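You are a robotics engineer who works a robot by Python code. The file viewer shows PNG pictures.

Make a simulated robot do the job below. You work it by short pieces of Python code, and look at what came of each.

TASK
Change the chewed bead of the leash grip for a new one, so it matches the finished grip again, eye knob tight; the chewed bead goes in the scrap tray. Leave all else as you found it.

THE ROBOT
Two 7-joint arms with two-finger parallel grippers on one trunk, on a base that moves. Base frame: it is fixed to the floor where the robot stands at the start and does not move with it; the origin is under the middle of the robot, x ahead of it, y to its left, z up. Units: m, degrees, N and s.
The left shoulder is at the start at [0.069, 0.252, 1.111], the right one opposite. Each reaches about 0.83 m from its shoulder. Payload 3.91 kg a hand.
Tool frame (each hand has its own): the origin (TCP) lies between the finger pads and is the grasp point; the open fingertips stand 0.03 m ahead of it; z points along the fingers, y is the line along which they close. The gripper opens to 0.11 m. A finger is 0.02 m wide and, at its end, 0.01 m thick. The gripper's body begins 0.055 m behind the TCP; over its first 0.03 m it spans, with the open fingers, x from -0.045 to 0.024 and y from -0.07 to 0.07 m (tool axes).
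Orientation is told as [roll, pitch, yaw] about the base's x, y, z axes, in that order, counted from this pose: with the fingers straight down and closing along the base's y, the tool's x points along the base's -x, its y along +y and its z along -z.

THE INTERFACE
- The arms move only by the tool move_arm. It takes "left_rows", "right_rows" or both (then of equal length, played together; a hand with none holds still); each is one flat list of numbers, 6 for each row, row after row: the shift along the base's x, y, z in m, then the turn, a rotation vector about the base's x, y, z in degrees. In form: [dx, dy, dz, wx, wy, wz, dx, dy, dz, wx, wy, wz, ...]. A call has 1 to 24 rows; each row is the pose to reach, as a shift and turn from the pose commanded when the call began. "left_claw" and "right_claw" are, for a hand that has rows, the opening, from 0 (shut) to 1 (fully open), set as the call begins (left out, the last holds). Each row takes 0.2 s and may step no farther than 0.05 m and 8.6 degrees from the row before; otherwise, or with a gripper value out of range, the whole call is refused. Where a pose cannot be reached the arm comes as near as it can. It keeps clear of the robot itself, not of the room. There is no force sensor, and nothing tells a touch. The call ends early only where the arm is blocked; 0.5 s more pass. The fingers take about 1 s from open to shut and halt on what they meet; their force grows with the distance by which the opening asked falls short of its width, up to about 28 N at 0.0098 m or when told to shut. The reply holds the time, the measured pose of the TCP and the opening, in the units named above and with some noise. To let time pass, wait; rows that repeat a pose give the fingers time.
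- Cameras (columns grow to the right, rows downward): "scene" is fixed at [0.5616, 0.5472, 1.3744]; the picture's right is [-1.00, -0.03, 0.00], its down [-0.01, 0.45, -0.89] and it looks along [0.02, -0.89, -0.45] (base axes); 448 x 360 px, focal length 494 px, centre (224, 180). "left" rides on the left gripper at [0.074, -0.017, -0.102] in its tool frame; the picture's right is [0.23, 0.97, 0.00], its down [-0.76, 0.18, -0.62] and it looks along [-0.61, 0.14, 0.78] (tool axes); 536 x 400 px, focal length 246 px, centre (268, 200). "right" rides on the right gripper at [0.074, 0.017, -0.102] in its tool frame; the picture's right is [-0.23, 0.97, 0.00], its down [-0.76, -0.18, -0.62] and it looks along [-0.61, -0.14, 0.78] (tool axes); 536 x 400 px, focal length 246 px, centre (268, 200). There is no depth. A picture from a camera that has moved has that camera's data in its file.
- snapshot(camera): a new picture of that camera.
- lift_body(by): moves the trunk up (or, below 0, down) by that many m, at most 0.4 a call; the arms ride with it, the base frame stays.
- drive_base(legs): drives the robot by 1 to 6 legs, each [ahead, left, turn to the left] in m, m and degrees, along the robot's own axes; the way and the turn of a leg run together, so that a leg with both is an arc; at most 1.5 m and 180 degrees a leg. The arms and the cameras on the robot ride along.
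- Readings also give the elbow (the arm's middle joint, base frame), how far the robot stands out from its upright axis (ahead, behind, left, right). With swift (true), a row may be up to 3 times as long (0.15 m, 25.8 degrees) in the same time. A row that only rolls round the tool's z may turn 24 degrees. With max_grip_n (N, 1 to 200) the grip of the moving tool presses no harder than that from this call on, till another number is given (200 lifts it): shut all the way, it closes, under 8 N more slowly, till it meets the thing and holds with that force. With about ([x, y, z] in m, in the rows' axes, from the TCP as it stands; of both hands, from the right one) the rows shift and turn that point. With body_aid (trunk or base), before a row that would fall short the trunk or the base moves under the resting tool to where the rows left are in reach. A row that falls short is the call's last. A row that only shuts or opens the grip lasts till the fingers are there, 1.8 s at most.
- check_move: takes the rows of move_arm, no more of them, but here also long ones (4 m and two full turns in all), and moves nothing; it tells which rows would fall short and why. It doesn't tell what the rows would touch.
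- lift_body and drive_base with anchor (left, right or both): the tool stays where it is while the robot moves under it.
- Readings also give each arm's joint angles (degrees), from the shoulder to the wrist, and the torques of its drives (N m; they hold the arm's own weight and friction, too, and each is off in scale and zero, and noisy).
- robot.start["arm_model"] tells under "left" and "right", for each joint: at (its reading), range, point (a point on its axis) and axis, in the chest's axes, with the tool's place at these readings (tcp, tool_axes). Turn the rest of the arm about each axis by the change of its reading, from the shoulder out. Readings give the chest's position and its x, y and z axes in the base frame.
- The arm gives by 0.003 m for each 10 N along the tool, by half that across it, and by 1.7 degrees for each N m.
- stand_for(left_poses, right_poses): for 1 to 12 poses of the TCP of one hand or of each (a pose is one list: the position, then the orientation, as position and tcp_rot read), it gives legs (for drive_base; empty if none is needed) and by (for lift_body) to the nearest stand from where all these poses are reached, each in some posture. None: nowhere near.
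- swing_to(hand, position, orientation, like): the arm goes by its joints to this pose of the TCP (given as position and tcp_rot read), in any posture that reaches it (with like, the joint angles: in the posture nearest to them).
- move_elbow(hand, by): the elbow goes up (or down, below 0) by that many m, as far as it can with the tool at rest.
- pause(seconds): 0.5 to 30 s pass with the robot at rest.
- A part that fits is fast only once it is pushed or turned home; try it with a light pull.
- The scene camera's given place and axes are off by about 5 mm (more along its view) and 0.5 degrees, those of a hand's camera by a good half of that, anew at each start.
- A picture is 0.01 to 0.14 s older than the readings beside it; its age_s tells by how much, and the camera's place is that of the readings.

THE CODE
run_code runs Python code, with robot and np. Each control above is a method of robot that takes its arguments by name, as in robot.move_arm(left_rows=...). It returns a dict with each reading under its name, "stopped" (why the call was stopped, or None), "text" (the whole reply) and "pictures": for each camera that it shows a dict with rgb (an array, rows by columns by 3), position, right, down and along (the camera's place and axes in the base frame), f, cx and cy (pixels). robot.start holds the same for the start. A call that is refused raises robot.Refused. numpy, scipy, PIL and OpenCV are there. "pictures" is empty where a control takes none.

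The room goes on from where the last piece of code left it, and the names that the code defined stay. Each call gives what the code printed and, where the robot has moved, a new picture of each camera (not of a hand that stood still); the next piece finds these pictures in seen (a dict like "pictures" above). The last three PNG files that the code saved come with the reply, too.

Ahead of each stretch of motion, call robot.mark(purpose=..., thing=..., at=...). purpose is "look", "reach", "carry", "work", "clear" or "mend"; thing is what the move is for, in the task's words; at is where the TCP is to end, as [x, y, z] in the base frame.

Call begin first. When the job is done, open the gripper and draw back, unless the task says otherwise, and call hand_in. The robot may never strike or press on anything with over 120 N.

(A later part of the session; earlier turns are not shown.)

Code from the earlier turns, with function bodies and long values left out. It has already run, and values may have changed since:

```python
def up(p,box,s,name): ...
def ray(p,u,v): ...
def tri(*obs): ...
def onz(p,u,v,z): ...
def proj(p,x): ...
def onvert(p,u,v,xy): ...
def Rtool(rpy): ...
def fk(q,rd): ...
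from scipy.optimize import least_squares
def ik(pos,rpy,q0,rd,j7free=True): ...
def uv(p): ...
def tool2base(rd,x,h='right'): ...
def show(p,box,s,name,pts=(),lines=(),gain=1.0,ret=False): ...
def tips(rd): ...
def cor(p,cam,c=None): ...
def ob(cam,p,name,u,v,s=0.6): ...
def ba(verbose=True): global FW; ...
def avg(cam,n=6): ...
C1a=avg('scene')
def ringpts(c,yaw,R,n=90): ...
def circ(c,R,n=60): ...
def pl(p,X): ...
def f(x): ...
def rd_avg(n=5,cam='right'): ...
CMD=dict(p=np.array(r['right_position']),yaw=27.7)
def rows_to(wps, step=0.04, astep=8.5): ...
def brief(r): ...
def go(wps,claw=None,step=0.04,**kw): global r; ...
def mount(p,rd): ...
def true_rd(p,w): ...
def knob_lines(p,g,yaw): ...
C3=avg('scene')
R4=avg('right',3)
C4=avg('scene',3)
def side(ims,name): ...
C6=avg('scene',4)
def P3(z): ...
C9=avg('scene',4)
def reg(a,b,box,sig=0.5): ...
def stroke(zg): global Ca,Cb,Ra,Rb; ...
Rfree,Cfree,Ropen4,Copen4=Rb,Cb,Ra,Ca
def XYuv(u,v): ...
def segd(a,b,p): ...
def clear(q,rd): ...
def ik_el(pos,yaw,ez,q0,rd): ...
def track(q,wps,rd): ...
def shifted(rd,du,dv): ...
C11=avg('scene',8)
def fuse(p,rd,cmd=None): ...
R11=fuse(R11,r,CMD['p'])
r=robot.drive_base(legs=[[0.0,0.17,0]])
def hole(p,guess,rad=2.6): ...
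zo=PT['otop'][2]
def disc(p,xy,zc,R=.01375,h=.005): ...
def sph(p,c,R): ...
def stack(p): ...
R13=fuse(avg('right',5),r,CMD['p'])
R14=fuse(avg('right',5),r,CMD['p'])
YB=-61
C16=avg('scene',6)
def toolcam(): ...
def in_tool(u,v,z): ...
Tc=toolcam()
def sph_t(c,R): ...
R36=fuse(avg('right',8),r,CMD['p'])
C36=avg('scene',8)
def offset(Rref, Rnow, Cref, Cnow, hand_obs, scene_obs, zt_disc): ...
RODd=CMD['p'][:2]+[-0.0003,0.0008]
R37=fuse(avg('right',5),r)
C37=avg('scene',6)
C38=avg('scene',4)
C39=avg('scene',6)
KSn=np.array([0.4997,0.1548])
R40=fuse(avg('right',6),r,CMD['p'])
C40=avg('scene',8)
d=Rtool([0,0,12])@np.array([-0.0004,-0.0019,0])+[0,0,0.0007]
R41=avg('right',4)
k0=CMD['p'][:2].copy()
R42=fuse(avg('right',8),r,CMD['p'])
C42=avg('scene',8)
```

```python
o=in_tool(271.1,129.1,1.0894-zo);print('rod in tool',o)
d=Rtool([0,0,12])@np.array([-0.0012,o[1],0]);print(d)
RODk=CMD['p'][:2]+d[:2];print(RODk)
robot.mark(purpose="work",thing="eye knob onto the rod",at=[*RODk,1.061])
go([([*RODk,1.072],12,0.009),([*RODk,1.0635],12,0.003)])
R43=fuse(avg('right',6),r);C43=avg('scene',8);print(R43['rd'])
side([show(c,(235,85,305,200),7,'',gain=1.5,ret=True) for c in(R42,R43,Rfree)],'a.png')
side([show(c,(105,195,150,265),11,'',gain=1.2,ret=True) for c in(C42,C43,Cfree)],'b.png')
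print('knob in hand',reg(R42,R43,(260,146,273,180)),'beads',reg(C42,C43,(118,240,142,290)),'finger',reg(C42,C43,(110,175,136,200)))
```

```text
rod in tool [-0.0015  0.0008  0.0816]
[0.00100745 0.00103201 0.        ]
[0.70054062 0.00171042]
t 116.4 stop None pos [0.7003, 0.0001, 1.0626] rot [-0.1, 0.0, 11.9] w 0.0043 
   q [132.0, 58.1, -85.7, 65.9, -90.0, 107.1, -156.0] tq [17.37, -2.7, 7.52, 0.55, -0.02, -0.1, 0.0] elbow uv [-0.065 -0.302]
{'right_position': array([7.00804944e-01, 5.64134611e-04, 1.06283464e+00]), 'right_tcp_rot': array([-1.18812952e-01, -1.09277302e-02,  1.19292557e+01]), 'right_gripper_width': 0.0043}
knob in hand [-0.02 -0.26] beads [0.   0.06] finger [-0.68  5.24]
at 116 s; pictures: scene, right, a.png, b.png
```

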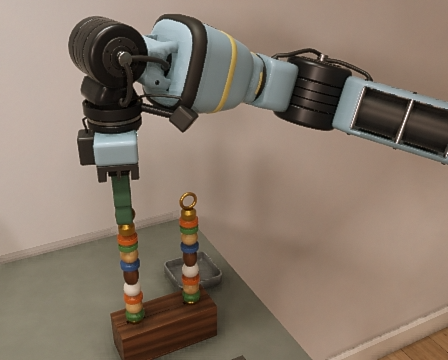

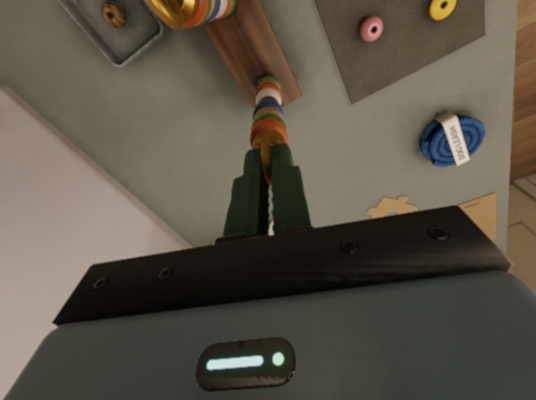

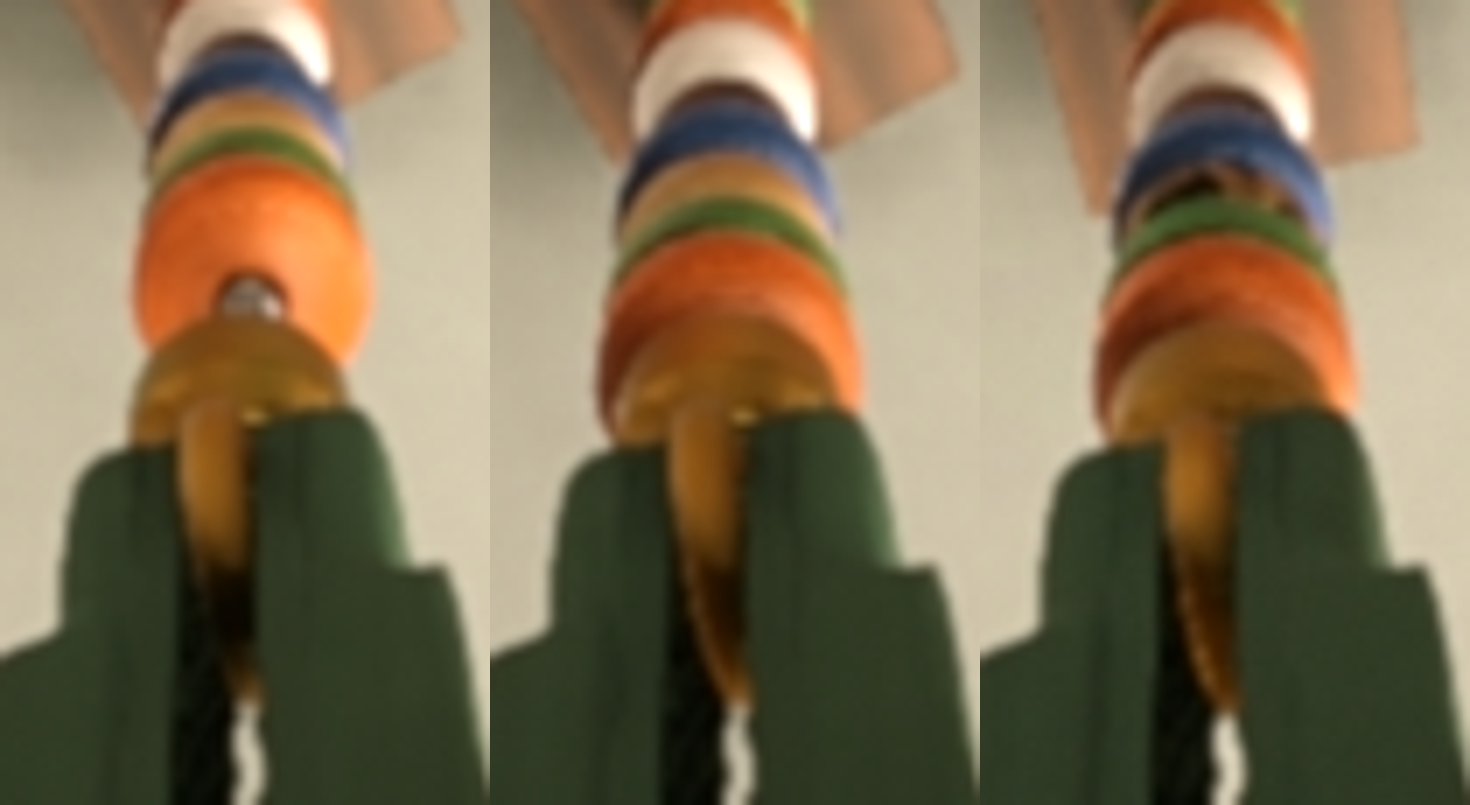

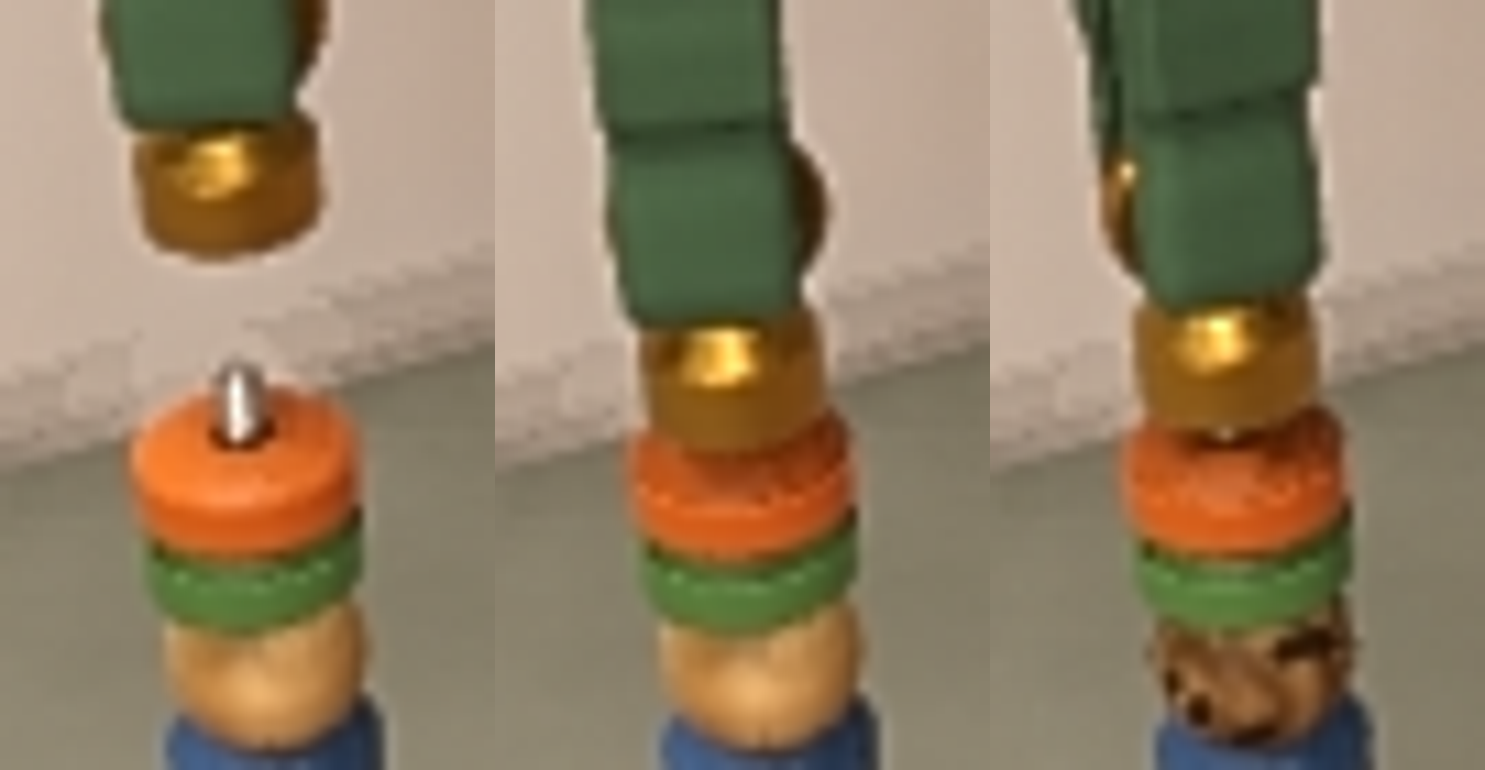

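```python
RODs=np.array([0.6995,0.0009])
def ecc(yaw,e): return RODs-(Rtool([0,0,yaw])@[e,0,0])[:2]
robot.mark(purpose="work",thing="eye knob",at=[*RODs,1.06])
wps=[([*ecc(12,.0011),1.0622],12)]+[([*ecc(y,.0011),1.0622-0.0005*(12-y)/180],y) for y in np.linspace(12,-168,23)[1:]]
go(wps)
R44=fuse(avg('right',4),r);C44=avg('scene',8);print(R44['rd'])
side([show(c,(235,85,305,200),7,'',gain=1.3,ret=True) for c in(R43,R44)],'a.png')
side([show(c,(105,195,150,265),11,'',gain=1.2,ret=True) for c in(C43,C44,C1a)],'b.png')
print('beads',reg(C43,C44,(118,240,142,290)),'knob',reg(C43,C44,(116,226,136,237)),'block',reg(C3,C44,(150,310,222,345)))
```

```text
t 121.3 stop None pos [0.6985, 0.0003, 1.0606] rot [0.2, 0.0, -167.8] w 0.0043 
   q [133.4, 58.3, -87.1, 66.3, -89.2, 107.1, 24.0] tq [17.69, -4.53, 7.08, 0.42, 0.02, -0.16, 0.04] elbow uv [-0.065 -0.302]
{'right_position': array([6.98845427e-01, 8.77822905e-04, 1.06115535e+00]), 'right_tcp_rot': array([ 1.16351261e-01, -8.53406338e-02, -1.67859213e+02]), 'right_gripper_width': 0.0043}
beads [-0.22  0.07] knob [-0.47  0.89] block [ 0.19 -0.01]
at 121 s; pictures: scene, right, a.png, b.png
```

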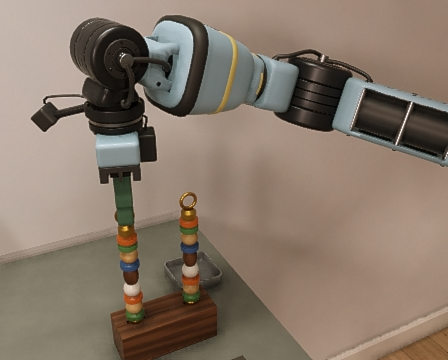

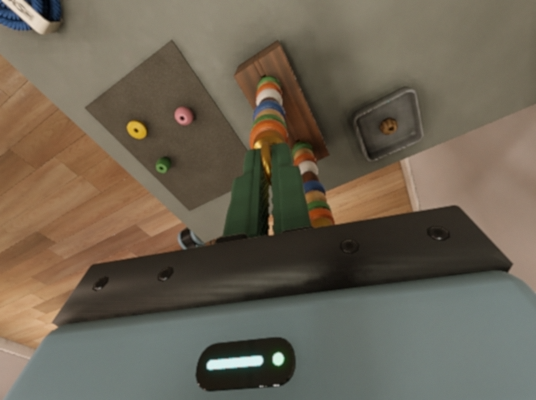

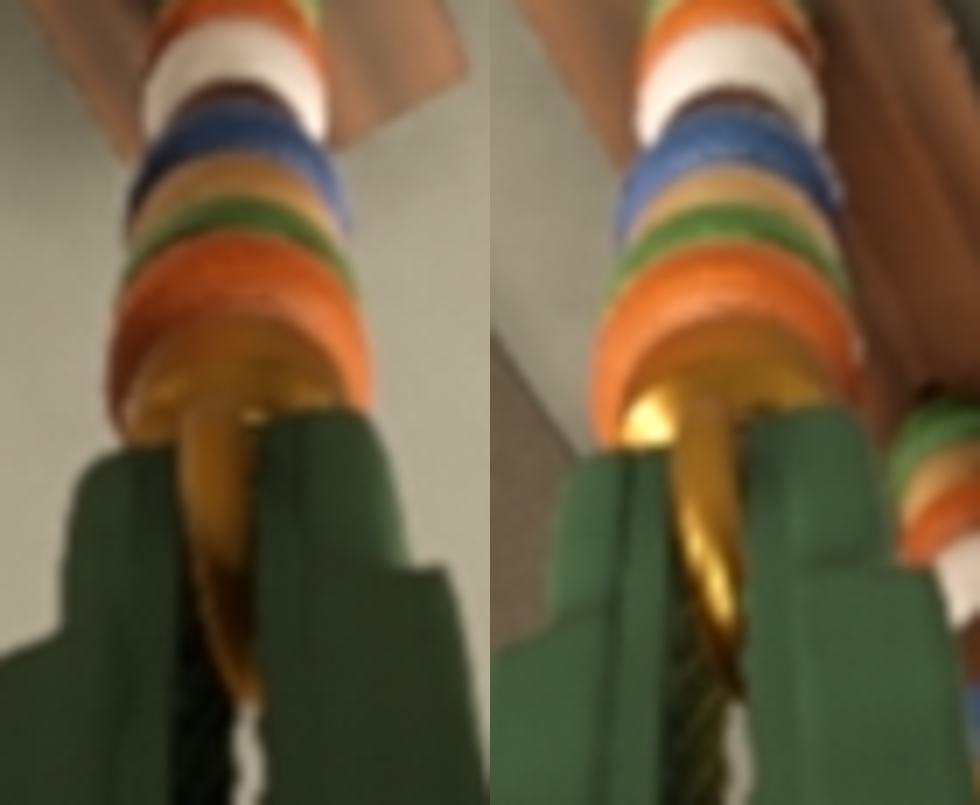

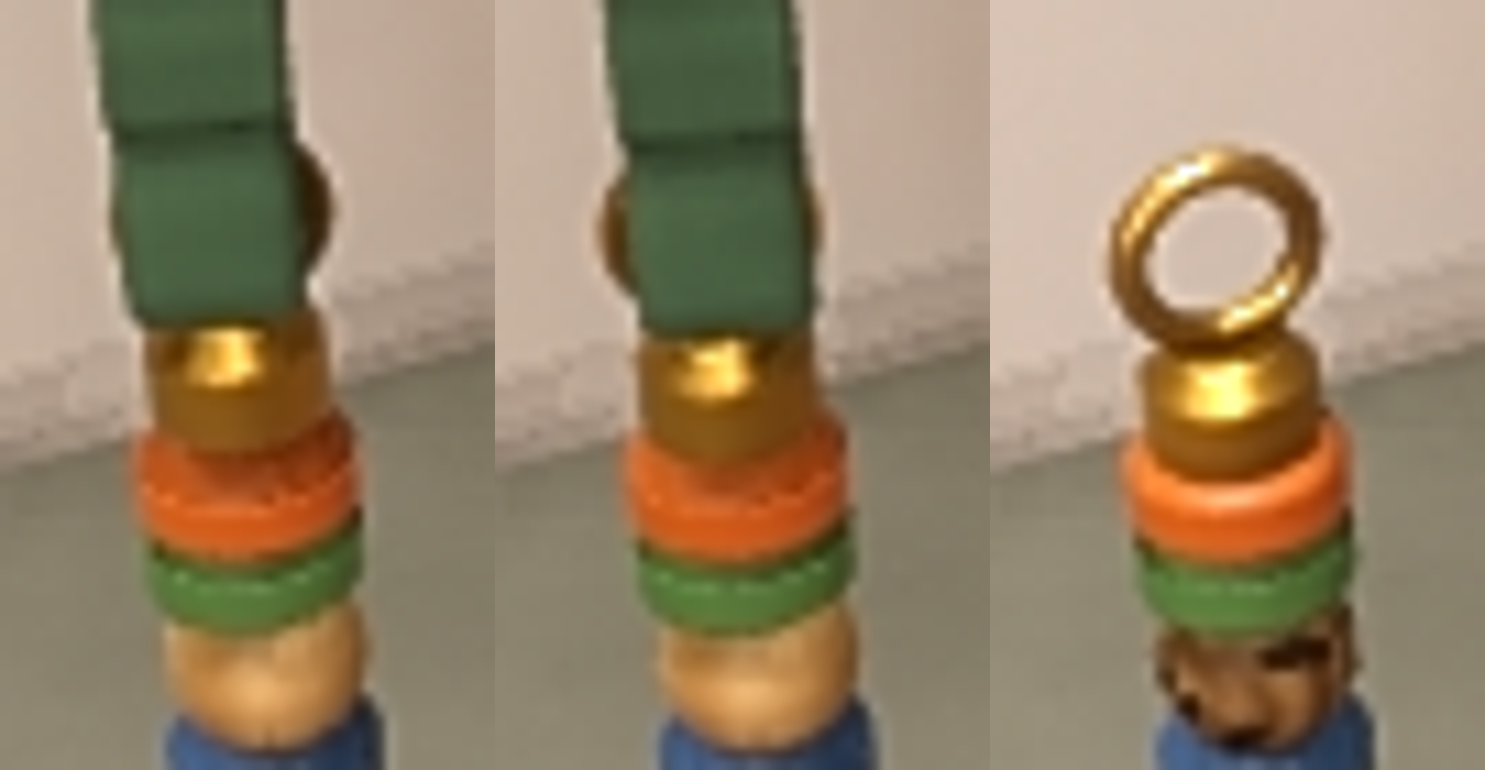

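```python
def edge(c):
    a=np.asarray(c['rgb'],float)[228:246,124:130].mean(1);h=(a[:,1]-a[:,2])/(a[:,0]-a[:,2])  # yellow vs orange hue
    return h
def edge_y(c):
    h=edge(c);hi_=np.median(h[3:6]);lo_=h[12:15].min();m=(hi_+lo_)/2
    for i in range(4,14):
        if h[i]>=m>h[i+1]: return round(228.5+i+(h[i]-m)/(h[i]-h[i+1]),2)
for n,c in dict(start=C1a,t0=C4,t05=C6,t1=C9,t4=Copen4,free=Cfree,C43=C43,C44=C44).items(): print(n,edge_y(c),edge(c)[3:15].round(2))
side([show(c,(112,205,142,250),12,'',gain=1.2,ret=True) for c in(C4,Copen4,C43,C44)],'a.png')
```

```text
start 236.56 [0.73 0.66 0.6  0.54 0.52 0.51 0.48 0.44 0.4  0.38 0.37 0.36]
t0 237.97 [0.62 0.6  0.57 0.54 0.52 0.52 0.5  0.45 0.4  0.37 0.36 0.35]
t05 237.86 [0.62 0.59 0.56 0.53 0.52 0.52 0.49 0.44 0.38 0.36 0.35 0.35]
t1 233.37 [2.09 1.15 0.69 0.54 0.5  0.48 0.45 0.4  0.36 0.35 0.35 0.35]
t4 236.01 [0.66 0.56 0.54 0.53 0.49 0.42 0.37 0.35 0.35 0.35 0.35 0.35]
free 234.49 [0.55 0.55 0.52 0.45 0.34 0.36 0.35 0.35 0.35 0.35 0.35 0.35]
C43 235.87 [0.56 0.55 0.55 0.54 0.48 0.4  0.35 0.34 0.34 0.35 0.35 0.35]
C44 236.77 [0.58 0.56 0.56 0.56 0.53 0.47 0.4  0.36 0.35 0.35 0.35 0.35]
at 121 s; pictures: a.png
```

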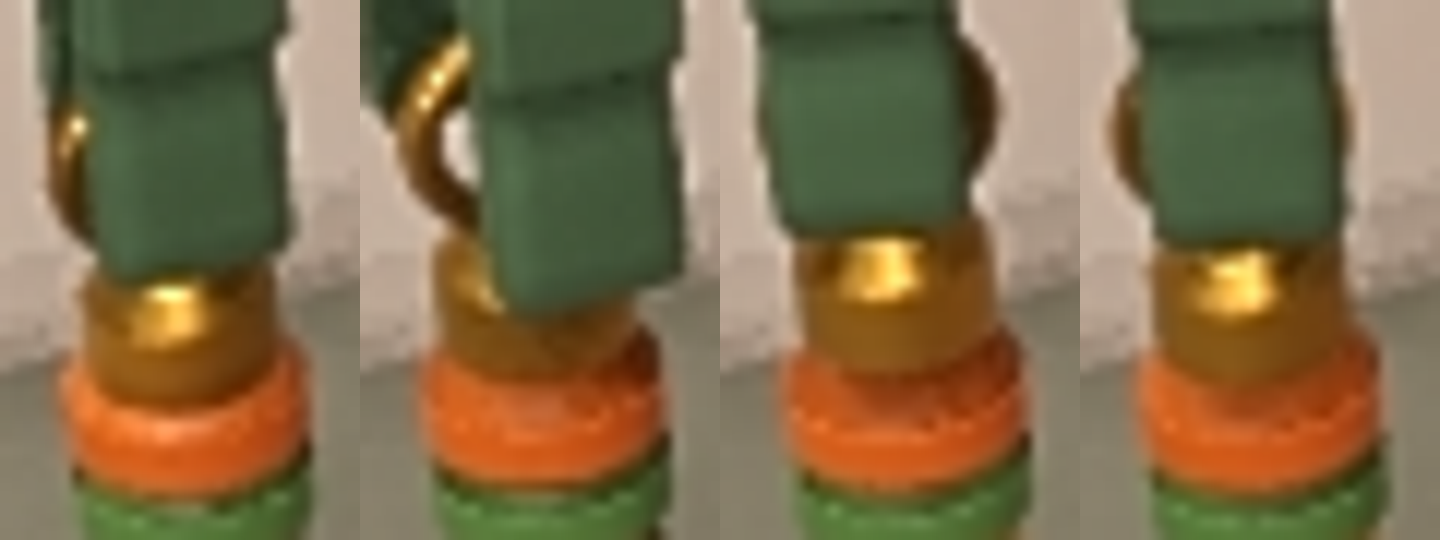

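```python
def gap(c):
    h=edge(c)
    for i in range(4,14):
        if h[i]>=.44>h[i+1]: return round((238.7-(228.5+i+(h[i]-.44)/(h[i]-h[i+1])))*1.55,2)
HIST=[]
def regrip(z,yaw=12):
    global Ca,Ra
    go([(None,None),([*RODs,z],None),(None,yaw)],claw=0.31)
    Ca=avg('scene',6);Ra=avg('right',3)
def turn(yaw,first=True):
    global Cb,Rb
    go(([(None,None)] if first else [])+[(None,yaw)],claw=0.0 if first else None)
    Cb=avg('scene',8);Rb=avg('right',3);HIST.append((Cb,Rb,r))
    print('   gap mm',gap(Cb),'beads',reg(C43,Cb,(118,262,144,312)),'block',reg(C44,Cb,(150,310,222,345)),'finished',reg(C44,Cb,(178,195,200,290)))
regrip(1.0607);turn(-168)
side([show(c,(112,205,142,250),12,'',gain=1.2,ret=True) for c in(C44,Ca,Cb)],'a.png')
side([show(c,(235,100,305,200),7,'',gain=1.3,ret=True) for c in(Ra,Rb)],'b.png')
```

```text
t 124.0 stop None pos [0.699, 0.0005, 1.0604] rot [0.1, 0.3, 12.1] w 0.0344 
   q [134.0, 58.2, -87.8, 65.9, -88.7, 107.0, -156.2] tq [16.49, -3.18, 7.31, 0.33, -0.15, -0.16, 0.05] elbow uv [-0.066 -0.303]
t 126.7 stop None pos [0.6999, 0.0003, 1.0586] rot [-0.1, 0.2, -168.0] w 0.0046 
   q [132.3, 58.6, -86.5, 66.7, -89.5, 106.4, 24.2] tq [16.65, -3.18, 7.31, -0.17, -0.16, -0.06, 0.07] elbow uv [-0.068 -0.304]
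   gap mm 2.71 beads [-0.15 -0.02] block [-0.02  0.  ] finished [-0. -0.]
at 127 s; pictures: scene, a.png, b.png
```

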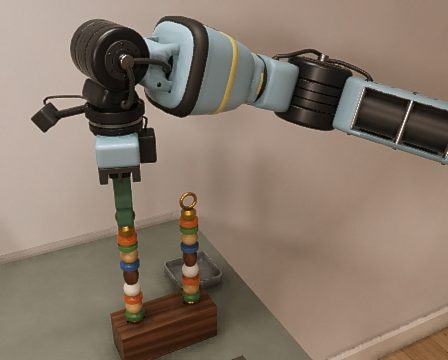

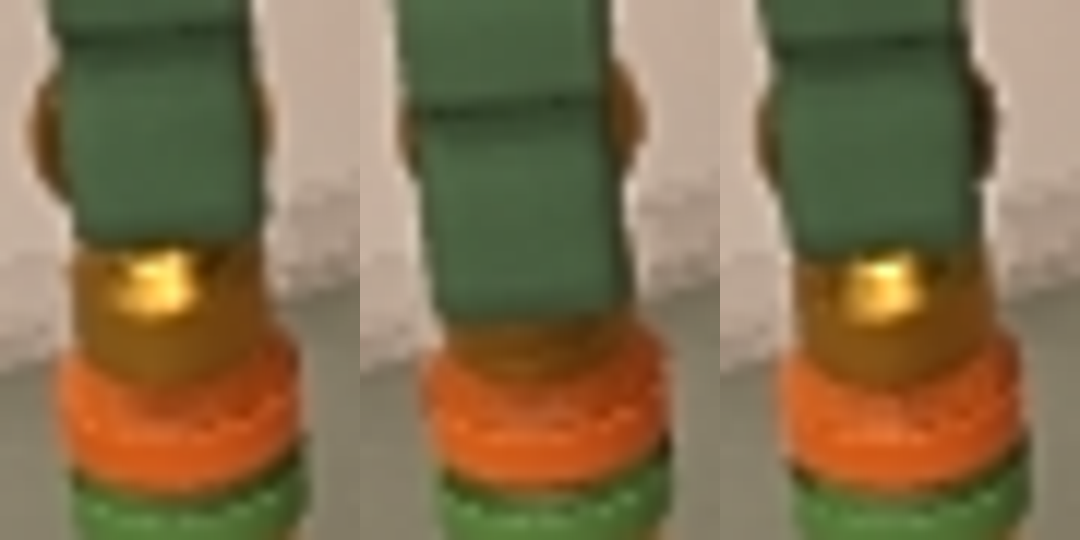

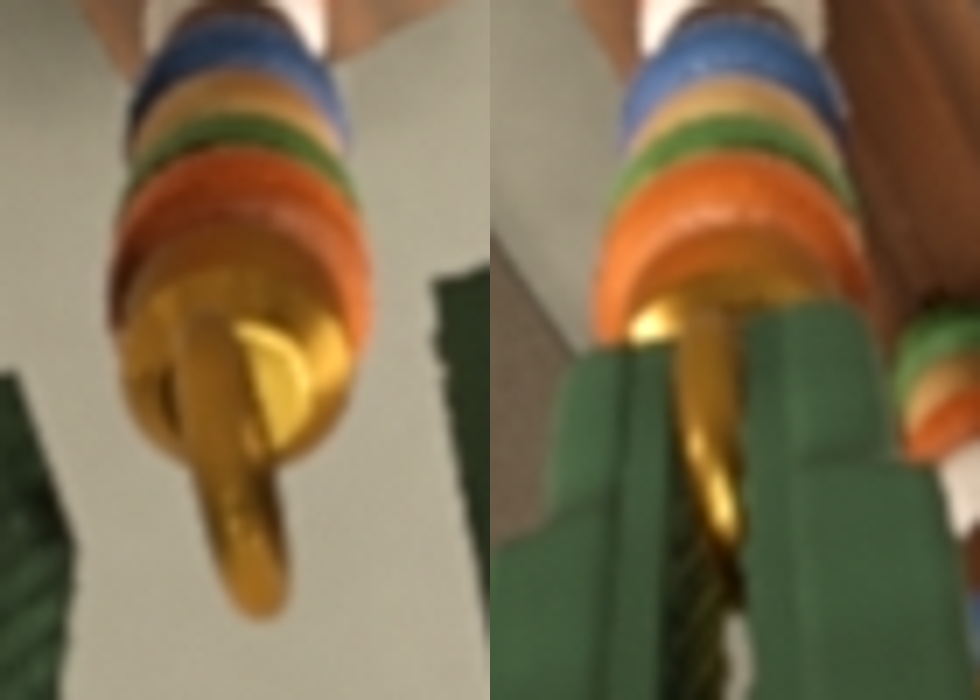

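```python
print('open gap before',gap(Ca),gap(C44))
for z in(1.0603,1.0598):
    regrip(z);print('   open gap',gap(Ca));turn(-168)
side([show(h[0],(112,205,142,250),12,'',gain=1.2,ret=True) for h in HIST[-3:]],'a.png')
side([show(c,(235,100,305,200),7,'',gain=1.3,ret=True) for c in(Ra,Rb)],'b.png')
```

```text
open gap before 3.33 2.68
t 129.4 stop None pos [0.6998, 0.0016, 1.0603] rot [0.0, 0.2, 12.1] w 0.0347 
   q [130.3, 58.3, -84.2, 66.3, -90.4, 107.1, -156.1] tq [17.91, -2.72, 6.89, 0.04, 0.01, 0.02, 0.05] elbow uv [-0.062 -0.305]
   open gap 3.05
t 132.2 stop None pos [0.6989, 0.0007, 1.0606] rot [0.2, 0.1, -168.2] w 0.0047 
   q [128.7, 58.5, -81.6, 66.8, -92.0, 107.7, 24.4] tq [17.88, -2.24, 7.15, 0.89, -0.22, 0.01, 0.03] elbow uv [-0.063 -0.302]
   gap mm 1.96 beads [0.02 0.02] block [-0.  0.] finished [-0.  0.]
t 136.7 stop None pos [0.7004, 0.0005, 1.0593] rot [0.3, -0.1, 12.2] w 0.0346 
   q [128.2, 58.5, -81.2, 66.8, -91.8, 107.6, -155.9] tq [16.77, -1.67, 6.74, 0.0, -0.04, -0.08, 0.03] elbow uv [-0.063 -0.305]
   open gap 2.85
t 139.4 stop None pos [0.7, 0.0003, 1.0573] rot [0.3, 0.3, -168.1] w 0.0047 
   q [126.7, 58.7, -80.1, 67.5, -92.8, 107.4, 24.6] tq [17.7, -2.17, 7.71, 0.42, 0.21, 0.05, -0.06] elbow uv [-0.07  -0.303]
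   gap mm 1.29 beads [0.39 0.03] block [0.02 0.01] finished [0. 0.]
at 139 s; pictures: scene, a.png, b.png
```

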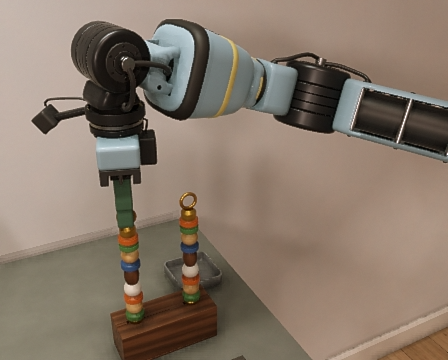

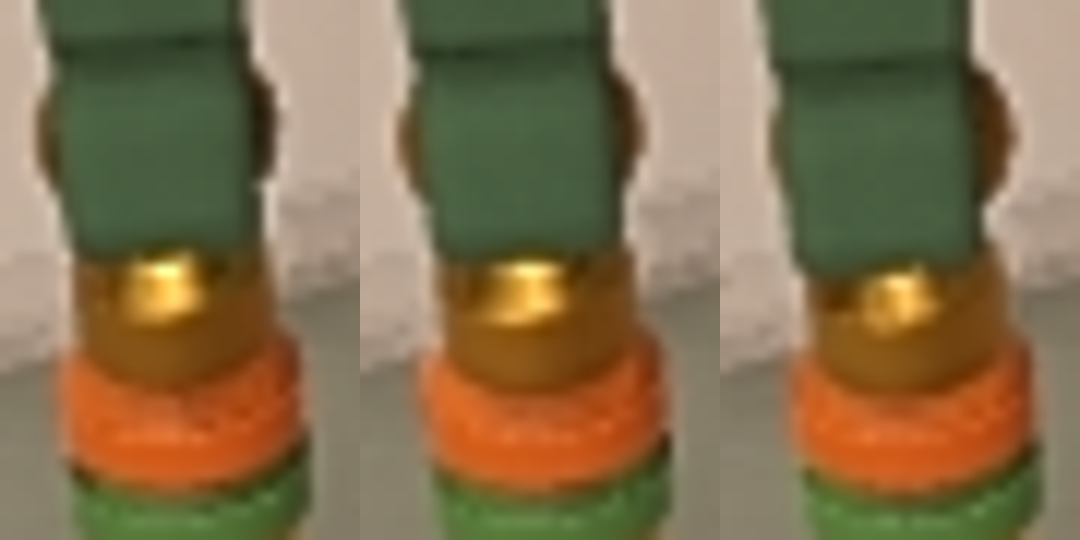

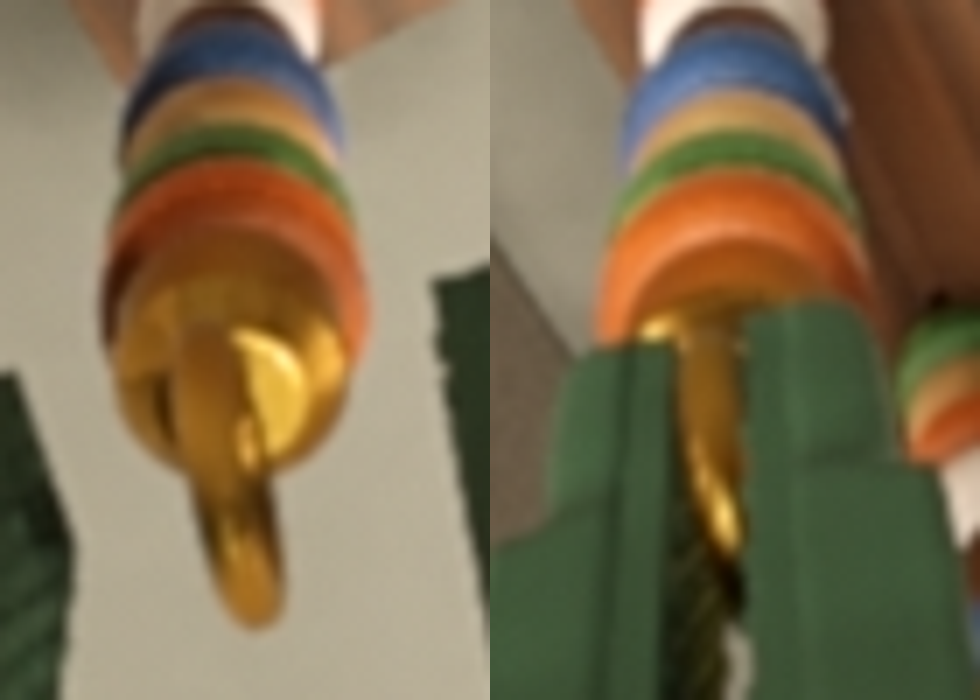

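```python
def ring_meas(p):
    a=np.asarray(p['rgb'],float);g_=(a[...,0]-a[...,2])/(a[...,0]+a[...,2]+1)
    bg=np.median(g_[196:202,266:280]);w=np.clip((g_-bg)/(np.median(g_[172:180,269:273])-bg),0,1)
    xs=np.arange(258,286)+.5;row=w[174:181,258:286].mean(0);xc=(row*xs).sum()/row.sum()
    k=int(round(xc+1.3-.5));col=w[180:198,k-1:k+2].mean(1);col=np.clip(col/0.8,0,1)
    return xc,180+col.sum()
def ring_model(x,y,z):
    t=np.linspace(0,2*np.pi,721);X=np.c_[x+.0113*np.cos(t),y+0*t,z+.0113*np.sin(t)]
    Q=np.array(pl(Tc,X));D=(X-Tc['position'])@Tc['along'];vv=Q[:,1]+.0021*245.8/D;i=vv.argmax()
    up_=(np.sin(t)<0)&(np.cos(t)>-.8);j=np.where(up_)[0][np.abs(Q[up_,1]-177.5).argmin()]
    return np.array([Q[j,0],vv[i]])
def ring_off(p,z):
    m=np.array(ring_meas(p));s=least_squares(lambda x:ring_model(x[0]/1000,x[1]/1000,z)-m,[.1,.1],diff_step=None,x_scale=1,jac=lambda x:np.array([(ring_model((x[0]+.5)/1000,x[1]/1000,z)-ring_model((x[0]-.5)/1000,x[1]/1000,z)),(ring_model(x[0]/1000,(x[1]+.5)/1000,z)-ring_model(x[0]/1000,(x[1]-.5)/1000,z))]).T)
    return s.x.round(2),m.round(1)
print('last regrip',ring_off(Ra,1.0593-1.035-.0026),ring_model(0,0,.0225))
def regrip(z,gp,yaw=12):
    global Ca,Ra,OFF
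    go([(None,None),([*RODs,z],None),(None,yaw)],claw=0.31)
    Ca=avg('scene',6);Ra=fuse(avg('right',4),r,CMD['p'])
    OFF,m=ring_off(Ra,Ra['rd']['right_position'][2]-1.035-gp);print('   open gap',gap(Ca),'ring offset mm',OFF,m,'z',Ra['rd']['right_position'][2].round(4))
regrip(1.0598,.0021)
side([show(Ca,(112,205,142,250),14,'',gain=1.2,ret=True),show(Ra,(235,110,305,200),7,'',gain=1.3,ret=True)],'a.png')
```

```text
last regrip (array([ 0.34, -0.32]), array([269.6, 189.3])) [270.42337746 188.90178628]
t 142.8 stop None pos [0.7007, 0.0002, 1.0588] rot [0.3, 0.0, 11.9] w 0.0345 
   q [124.9, 58.4, -78.1, 66.8, -93.4, 107.8, -155.8] tq [17.61, -1.75, 6.95, 0.64, -0.14, -0.03, 0.04] elbow uv [-0.069 -0.306]
   open gap 2.2 ring offset mm [ 0.84 -0.21] [270.  188.1] z 1.0594
at 143 s; pictures: scene, right, a.png
```

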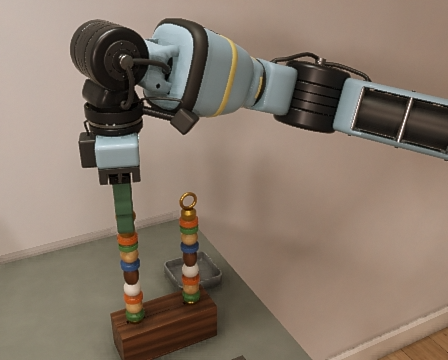

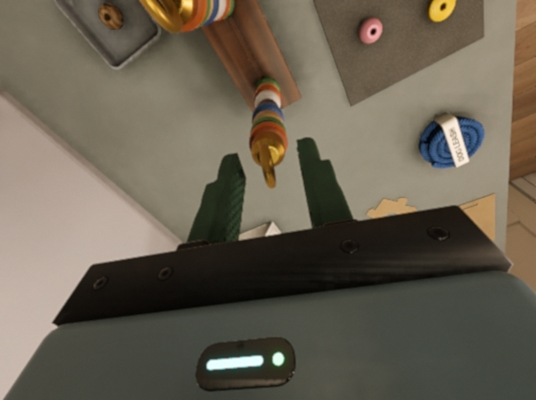

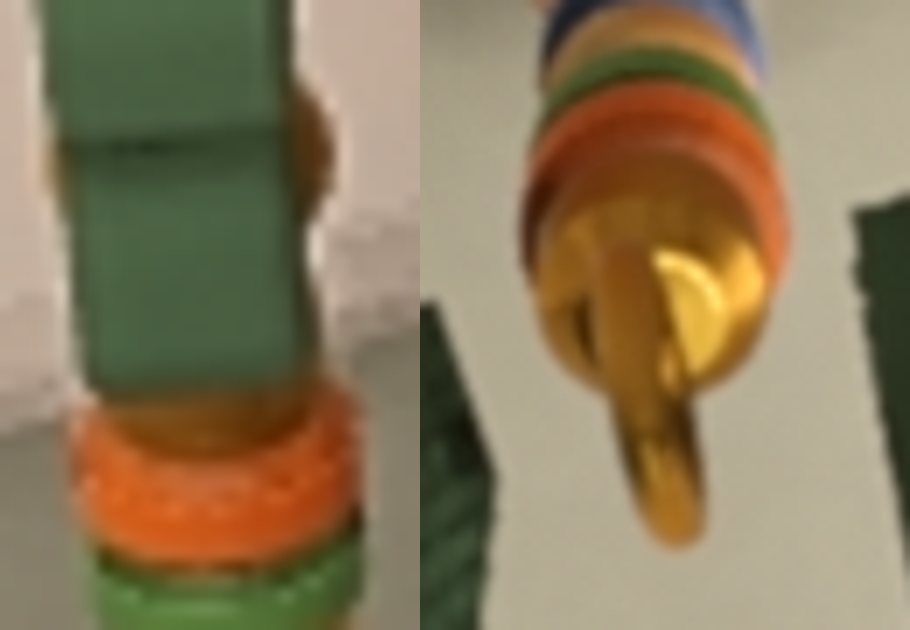

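```python
def turn(yaw,corr=True):
    global Cb,Rb,RODs
    d=(Rtool([0,0,CMD['yaw']])@np.r_[np.clip(OFF,-1.5,1.5)/1000*0.8,0])
    w=[(None,None)]
    if corr and np.linalg.norm(d)>0.0004: RODs=RODs+d[:2];w=[(CMD['p']+d,None),(None,None)]
    go(w+[(None,yaw)],claw=0.0)
    Cb=avg('scene',8);Rb=avg('right',3);HIST.append((Cb,Rb,r))
    print('   gap mm',gap(Cb),'beads',reg(C43,Cb,(118,262,144,312)),'block',reg(C44,Cb,(150,310,222,345)))
turn(-168)
regrip(1.0595,.0016);turn(-168)
side([show(h[0],(112,205,142,250),12,'',gain=1.2,ret=True) for h in HIST[-3:]],'a.png')
side([show(c,(235,100,305,200),7,'',gain=1.3,ret=True) for c in(Ra,Rb)],'b.png')
```

```text
t 146.4 stop None pos [0.6994, 0.0011, 1.0584] rot [0.1, 0.4, -168.1] w 0.0043 
   q [123.9, 58.5, -76.4, 67.5, -94.6, 108.3, 24.4] tq [17.98, -1.43, 7.99, 0.8, 0.11, 0.0, 0.04] elbow uv [-0.069 -0.304]
   gap mm 2.42 beads [ 0.43 -0.53] block [-0.01  0.  ]
t 149.3 stop None pos [0.6983, 0.0, 1.0608] rot [0.1, -0.2, 12.3] w 0.0344 
   q [126.5, 58.7, -79.4, 67.4, -92.8, 107.9, -155.8] tq [16.84, -1.54, 7.42, 0.68, -0.04, -0.03, 0.02] elbow uv [-0.069 -0.307]
   open gap 1.51 ring offset mm [-0.2   0.12] [271.  187.7] z 1.0605
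t 152.6 stop None pos [0.6987, -0.0, 1.0606] rot [0.1, 0.1, -168.1] w 0.0043 
   q [122.3, 58.1, -73.4, 67.1, -96.1, 109.6, 24.1] tq [15.32, -0.8, 6.41, 0.86, -0.08, -0.15, -0.03] elbow uv [-0.065 -0.305]
   gap mm 1.01 beads [ 0.49 -0.12] block [0. 0.]
at 153 s; pictures: scene, right, a.png, b.png
```

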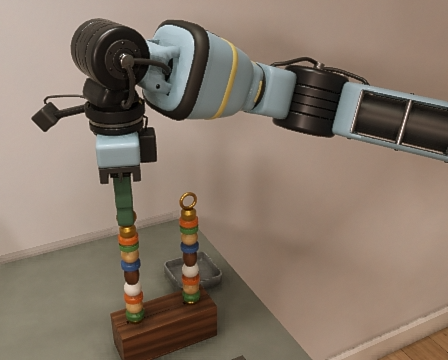

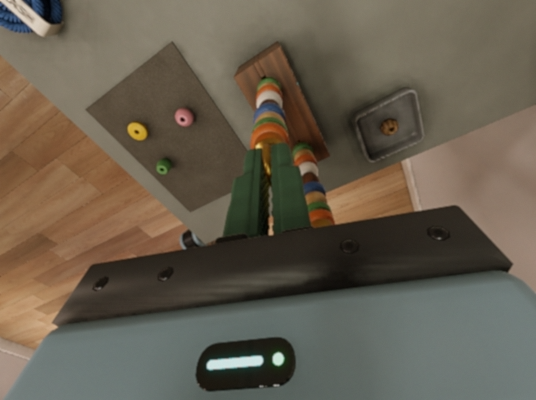

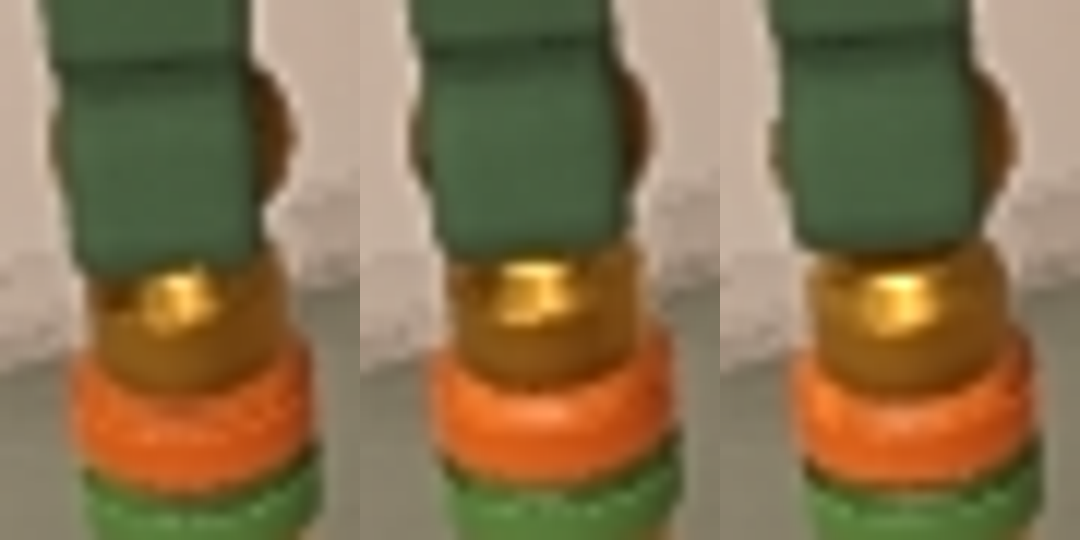

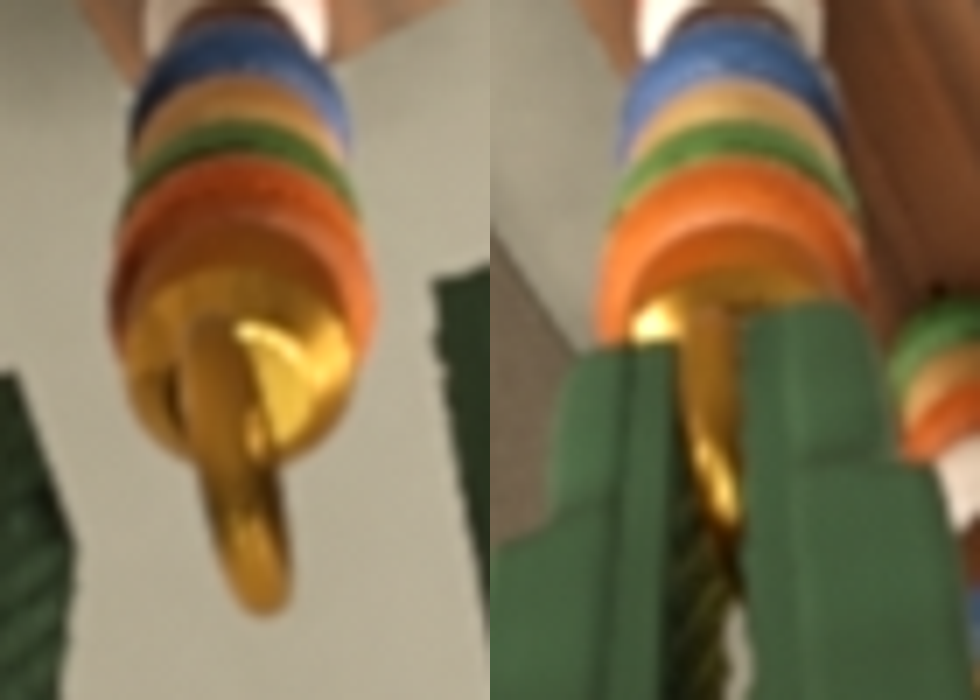

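```python
regrip(1.0585,.001)
if gap(Ca)>0.8: turn(-168)
side([show(c,(112,205,142,250),12,'',gain=1.2,ret=True) for c in(Ca,Cb,C4)],'a.png')
side([show(c,(235,100,305,200),7,'',gain=1.3,ret=True) for c in(Ra,Rb)],'b.png')
```

```text
t 155.5 stop None pos [0.7002, 0.0007, 1.0576] rot [0.2, 0.0, 12.1] w 0.0346 
   q [124.3, 58.4, -76.5, 67.1, -94.2, 108.6, -155.9] tq [17.14, -1.69, 7.28, 0.96, 0.0, 0.04, 0.02] elbow uv [-0.068 -0.302]
   open gap 1.58 ring offset mm [0.03 0.19] [270.8 188.7] z 1.0586
t 158.6 stop None pos [0.6992, -0.0004, 1.0563] rot [0.0, 0.2, -168.1] w 0.0044 
   q [124.0, 58.5, -75.6, 67.3, -94.9, 108.9, 24.3] tq [18.9, -1.76, 7.6, 0.72, 0.01, 0.09, -0.06] elbow uv [-0.065 -0.304]
   gap mm 0.86 beads [ 0.31 -0.16] block [-0.02  0.01]
at 159 s; pictures: scene, a.png, b.png
```

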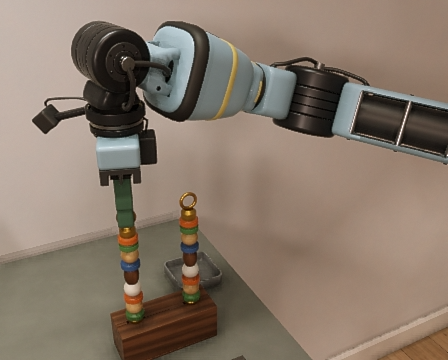

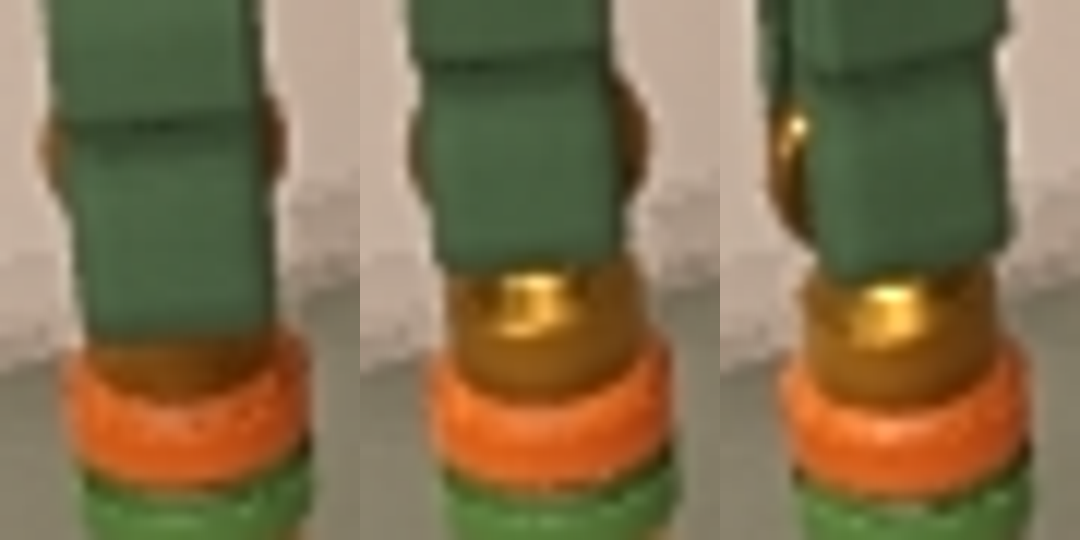

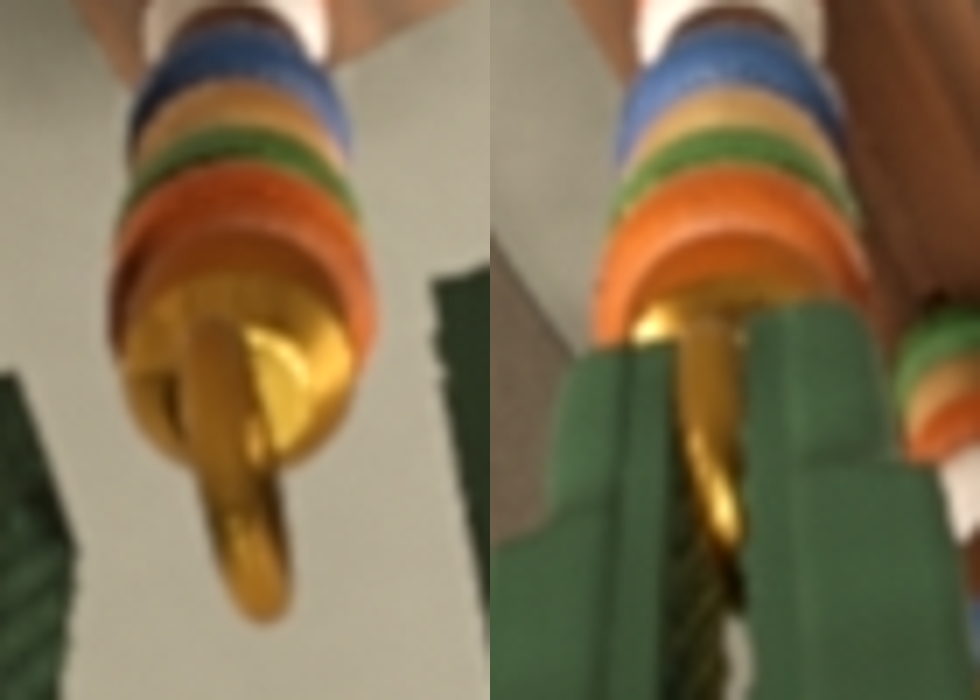

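```python
def feel():
    global Cb,Rb
    Cb=avg('scene',6);Rb=avg('right',3);t=true_rd(Rb,0);HIST.append((Cb,Rb,r))
    lag=((r['right_tcp_rot'][2]+t['right_tcp_rot'][2])/2-CMD['yaw']+180)%360-180
    print('   yaw',CMD['yaw'],'lag',round(lag,2),'tq7',r['right_joint torques'][6],'width',r['right_gripper_width'],'gap',gap(Cb),'beads',reg(C43,Cb,(118,262,144,312)),'block',reg(C44,Cb,(150,310,222,345)))
    return abs(r['right_joint torques'][6])>0.17 or r['right_gripper_width']>0.0052
regrip(1.058,.0006)
turn(-105)
if not feel():
    go([(None,-136.5),(None,-168)]) if False else go([(None,-168)])
    feel()
side([show(c,(112,205,142,250),12,'',gain=1.2,ret=True) for c in(Ca,Cb,C4)],'a.png')
side([show(c,(235,100,305,200),7,'',gain=1.3,ret=True) for c in(Ra,Rb,R4)],'b.png')
```

```text
t 162.1 stop None pos [0.7006, 0.0007, 1.0575] rot [0.0, 0.0, 12.0] w 0.0345 
   q [125.2, 58.4, -78.3, 66.7, -93.5, 107.9, -156.1] tq [16.93, -2.08, 7.29, 0.86, -0.1, -0.14, 0.03] elbow uv [-0.065 -0.303]
   open gap 0.89 ring offset mm [1.23 0.43] [271.2 187.3] z 1.0579
t 164.0 stop None pos [0.6982, 0.0014, 1.0576] rot [0.2, -0.1, -104.9] w 0.0045 
   q [126.1, 58.6, -78.2, 67.4, -93.6, 108.4, -38.7] tq [17.17, -2.64, 7.58, 0.77, -0.16, -0.06, 0.11] elbow uv [-0.065 -0.306]
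   gap mm 0.56 beads [ 0.41 -0.05] block [-0.    0.01]
   yaw -105 lag 0.09 tq7 0.11 width 0.0045 gap 0.48 beads [ 0.41 -0.05] block [0. 0.]
t 165.0 stop None pos [0.6983, 0.0015, 1.058] rot [0.1, 0.2, -167.7] w 0.0045 
   q [121.5, 58.3, -73.7, 67.5, -96.0, 108.8, 24.0] tq [16.7, -1.03, 6.04, 0.82, 0.22, 0.3, 0.2] elbow uv [-0.065 -0.304]
   yaw -168 lag 0.26 tq7 0.2 width 0.0045 gap 0.49 beads [ 0.39 -0.23] block [0.02 0.  ]
at 165 s; pictures: scene, a.png, b.png
```

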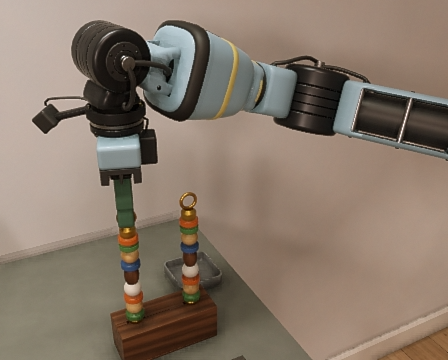

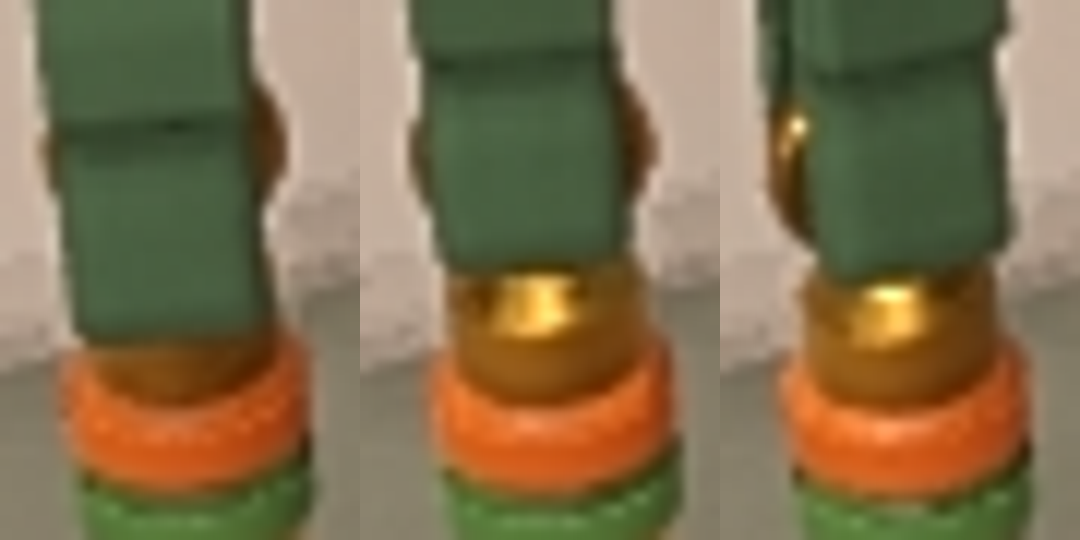

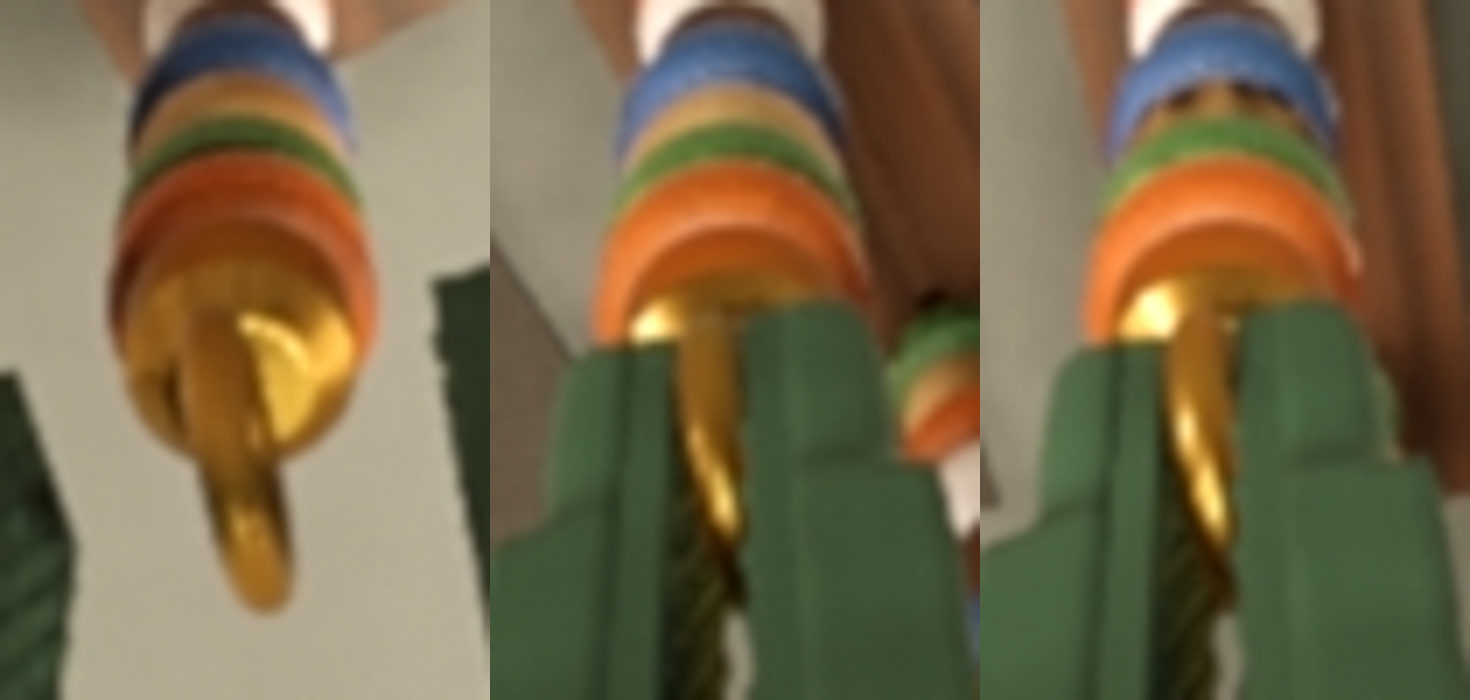

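```python
go([(None,-175.5),(None,-183)]);feel()
side([show(h[0],(100,195,225,360),4,'',ret=True) for h in HIST[-2:]],'a.png')
side([show(h[1],(235,100,305,200),7,'',gain=1.3,ret=True) for h in HIST[-2:]],'b.png')
```

```text
t 165.7 stop None pos [0.6982, 0.0009, 1.0568] rot [0.0, 0.3, 177.1] w 0.0045 
   q [121.1, 58.3, -73.1, 67.5, -96.3, 109.0, 39.0] tq [16.83, -1.57, 7.02, 0.72, -0.03, 0.02, 0.16] elbow uv [-0.064 -0.301]
   yaw -183 lag 0.12 tq7 0.16 width 0.0045 gap 0.96 beads [ 0.38 -0.31] block [-0.03  0.01]
at 166 s; pictures: scene, right, a.png, b.png
```

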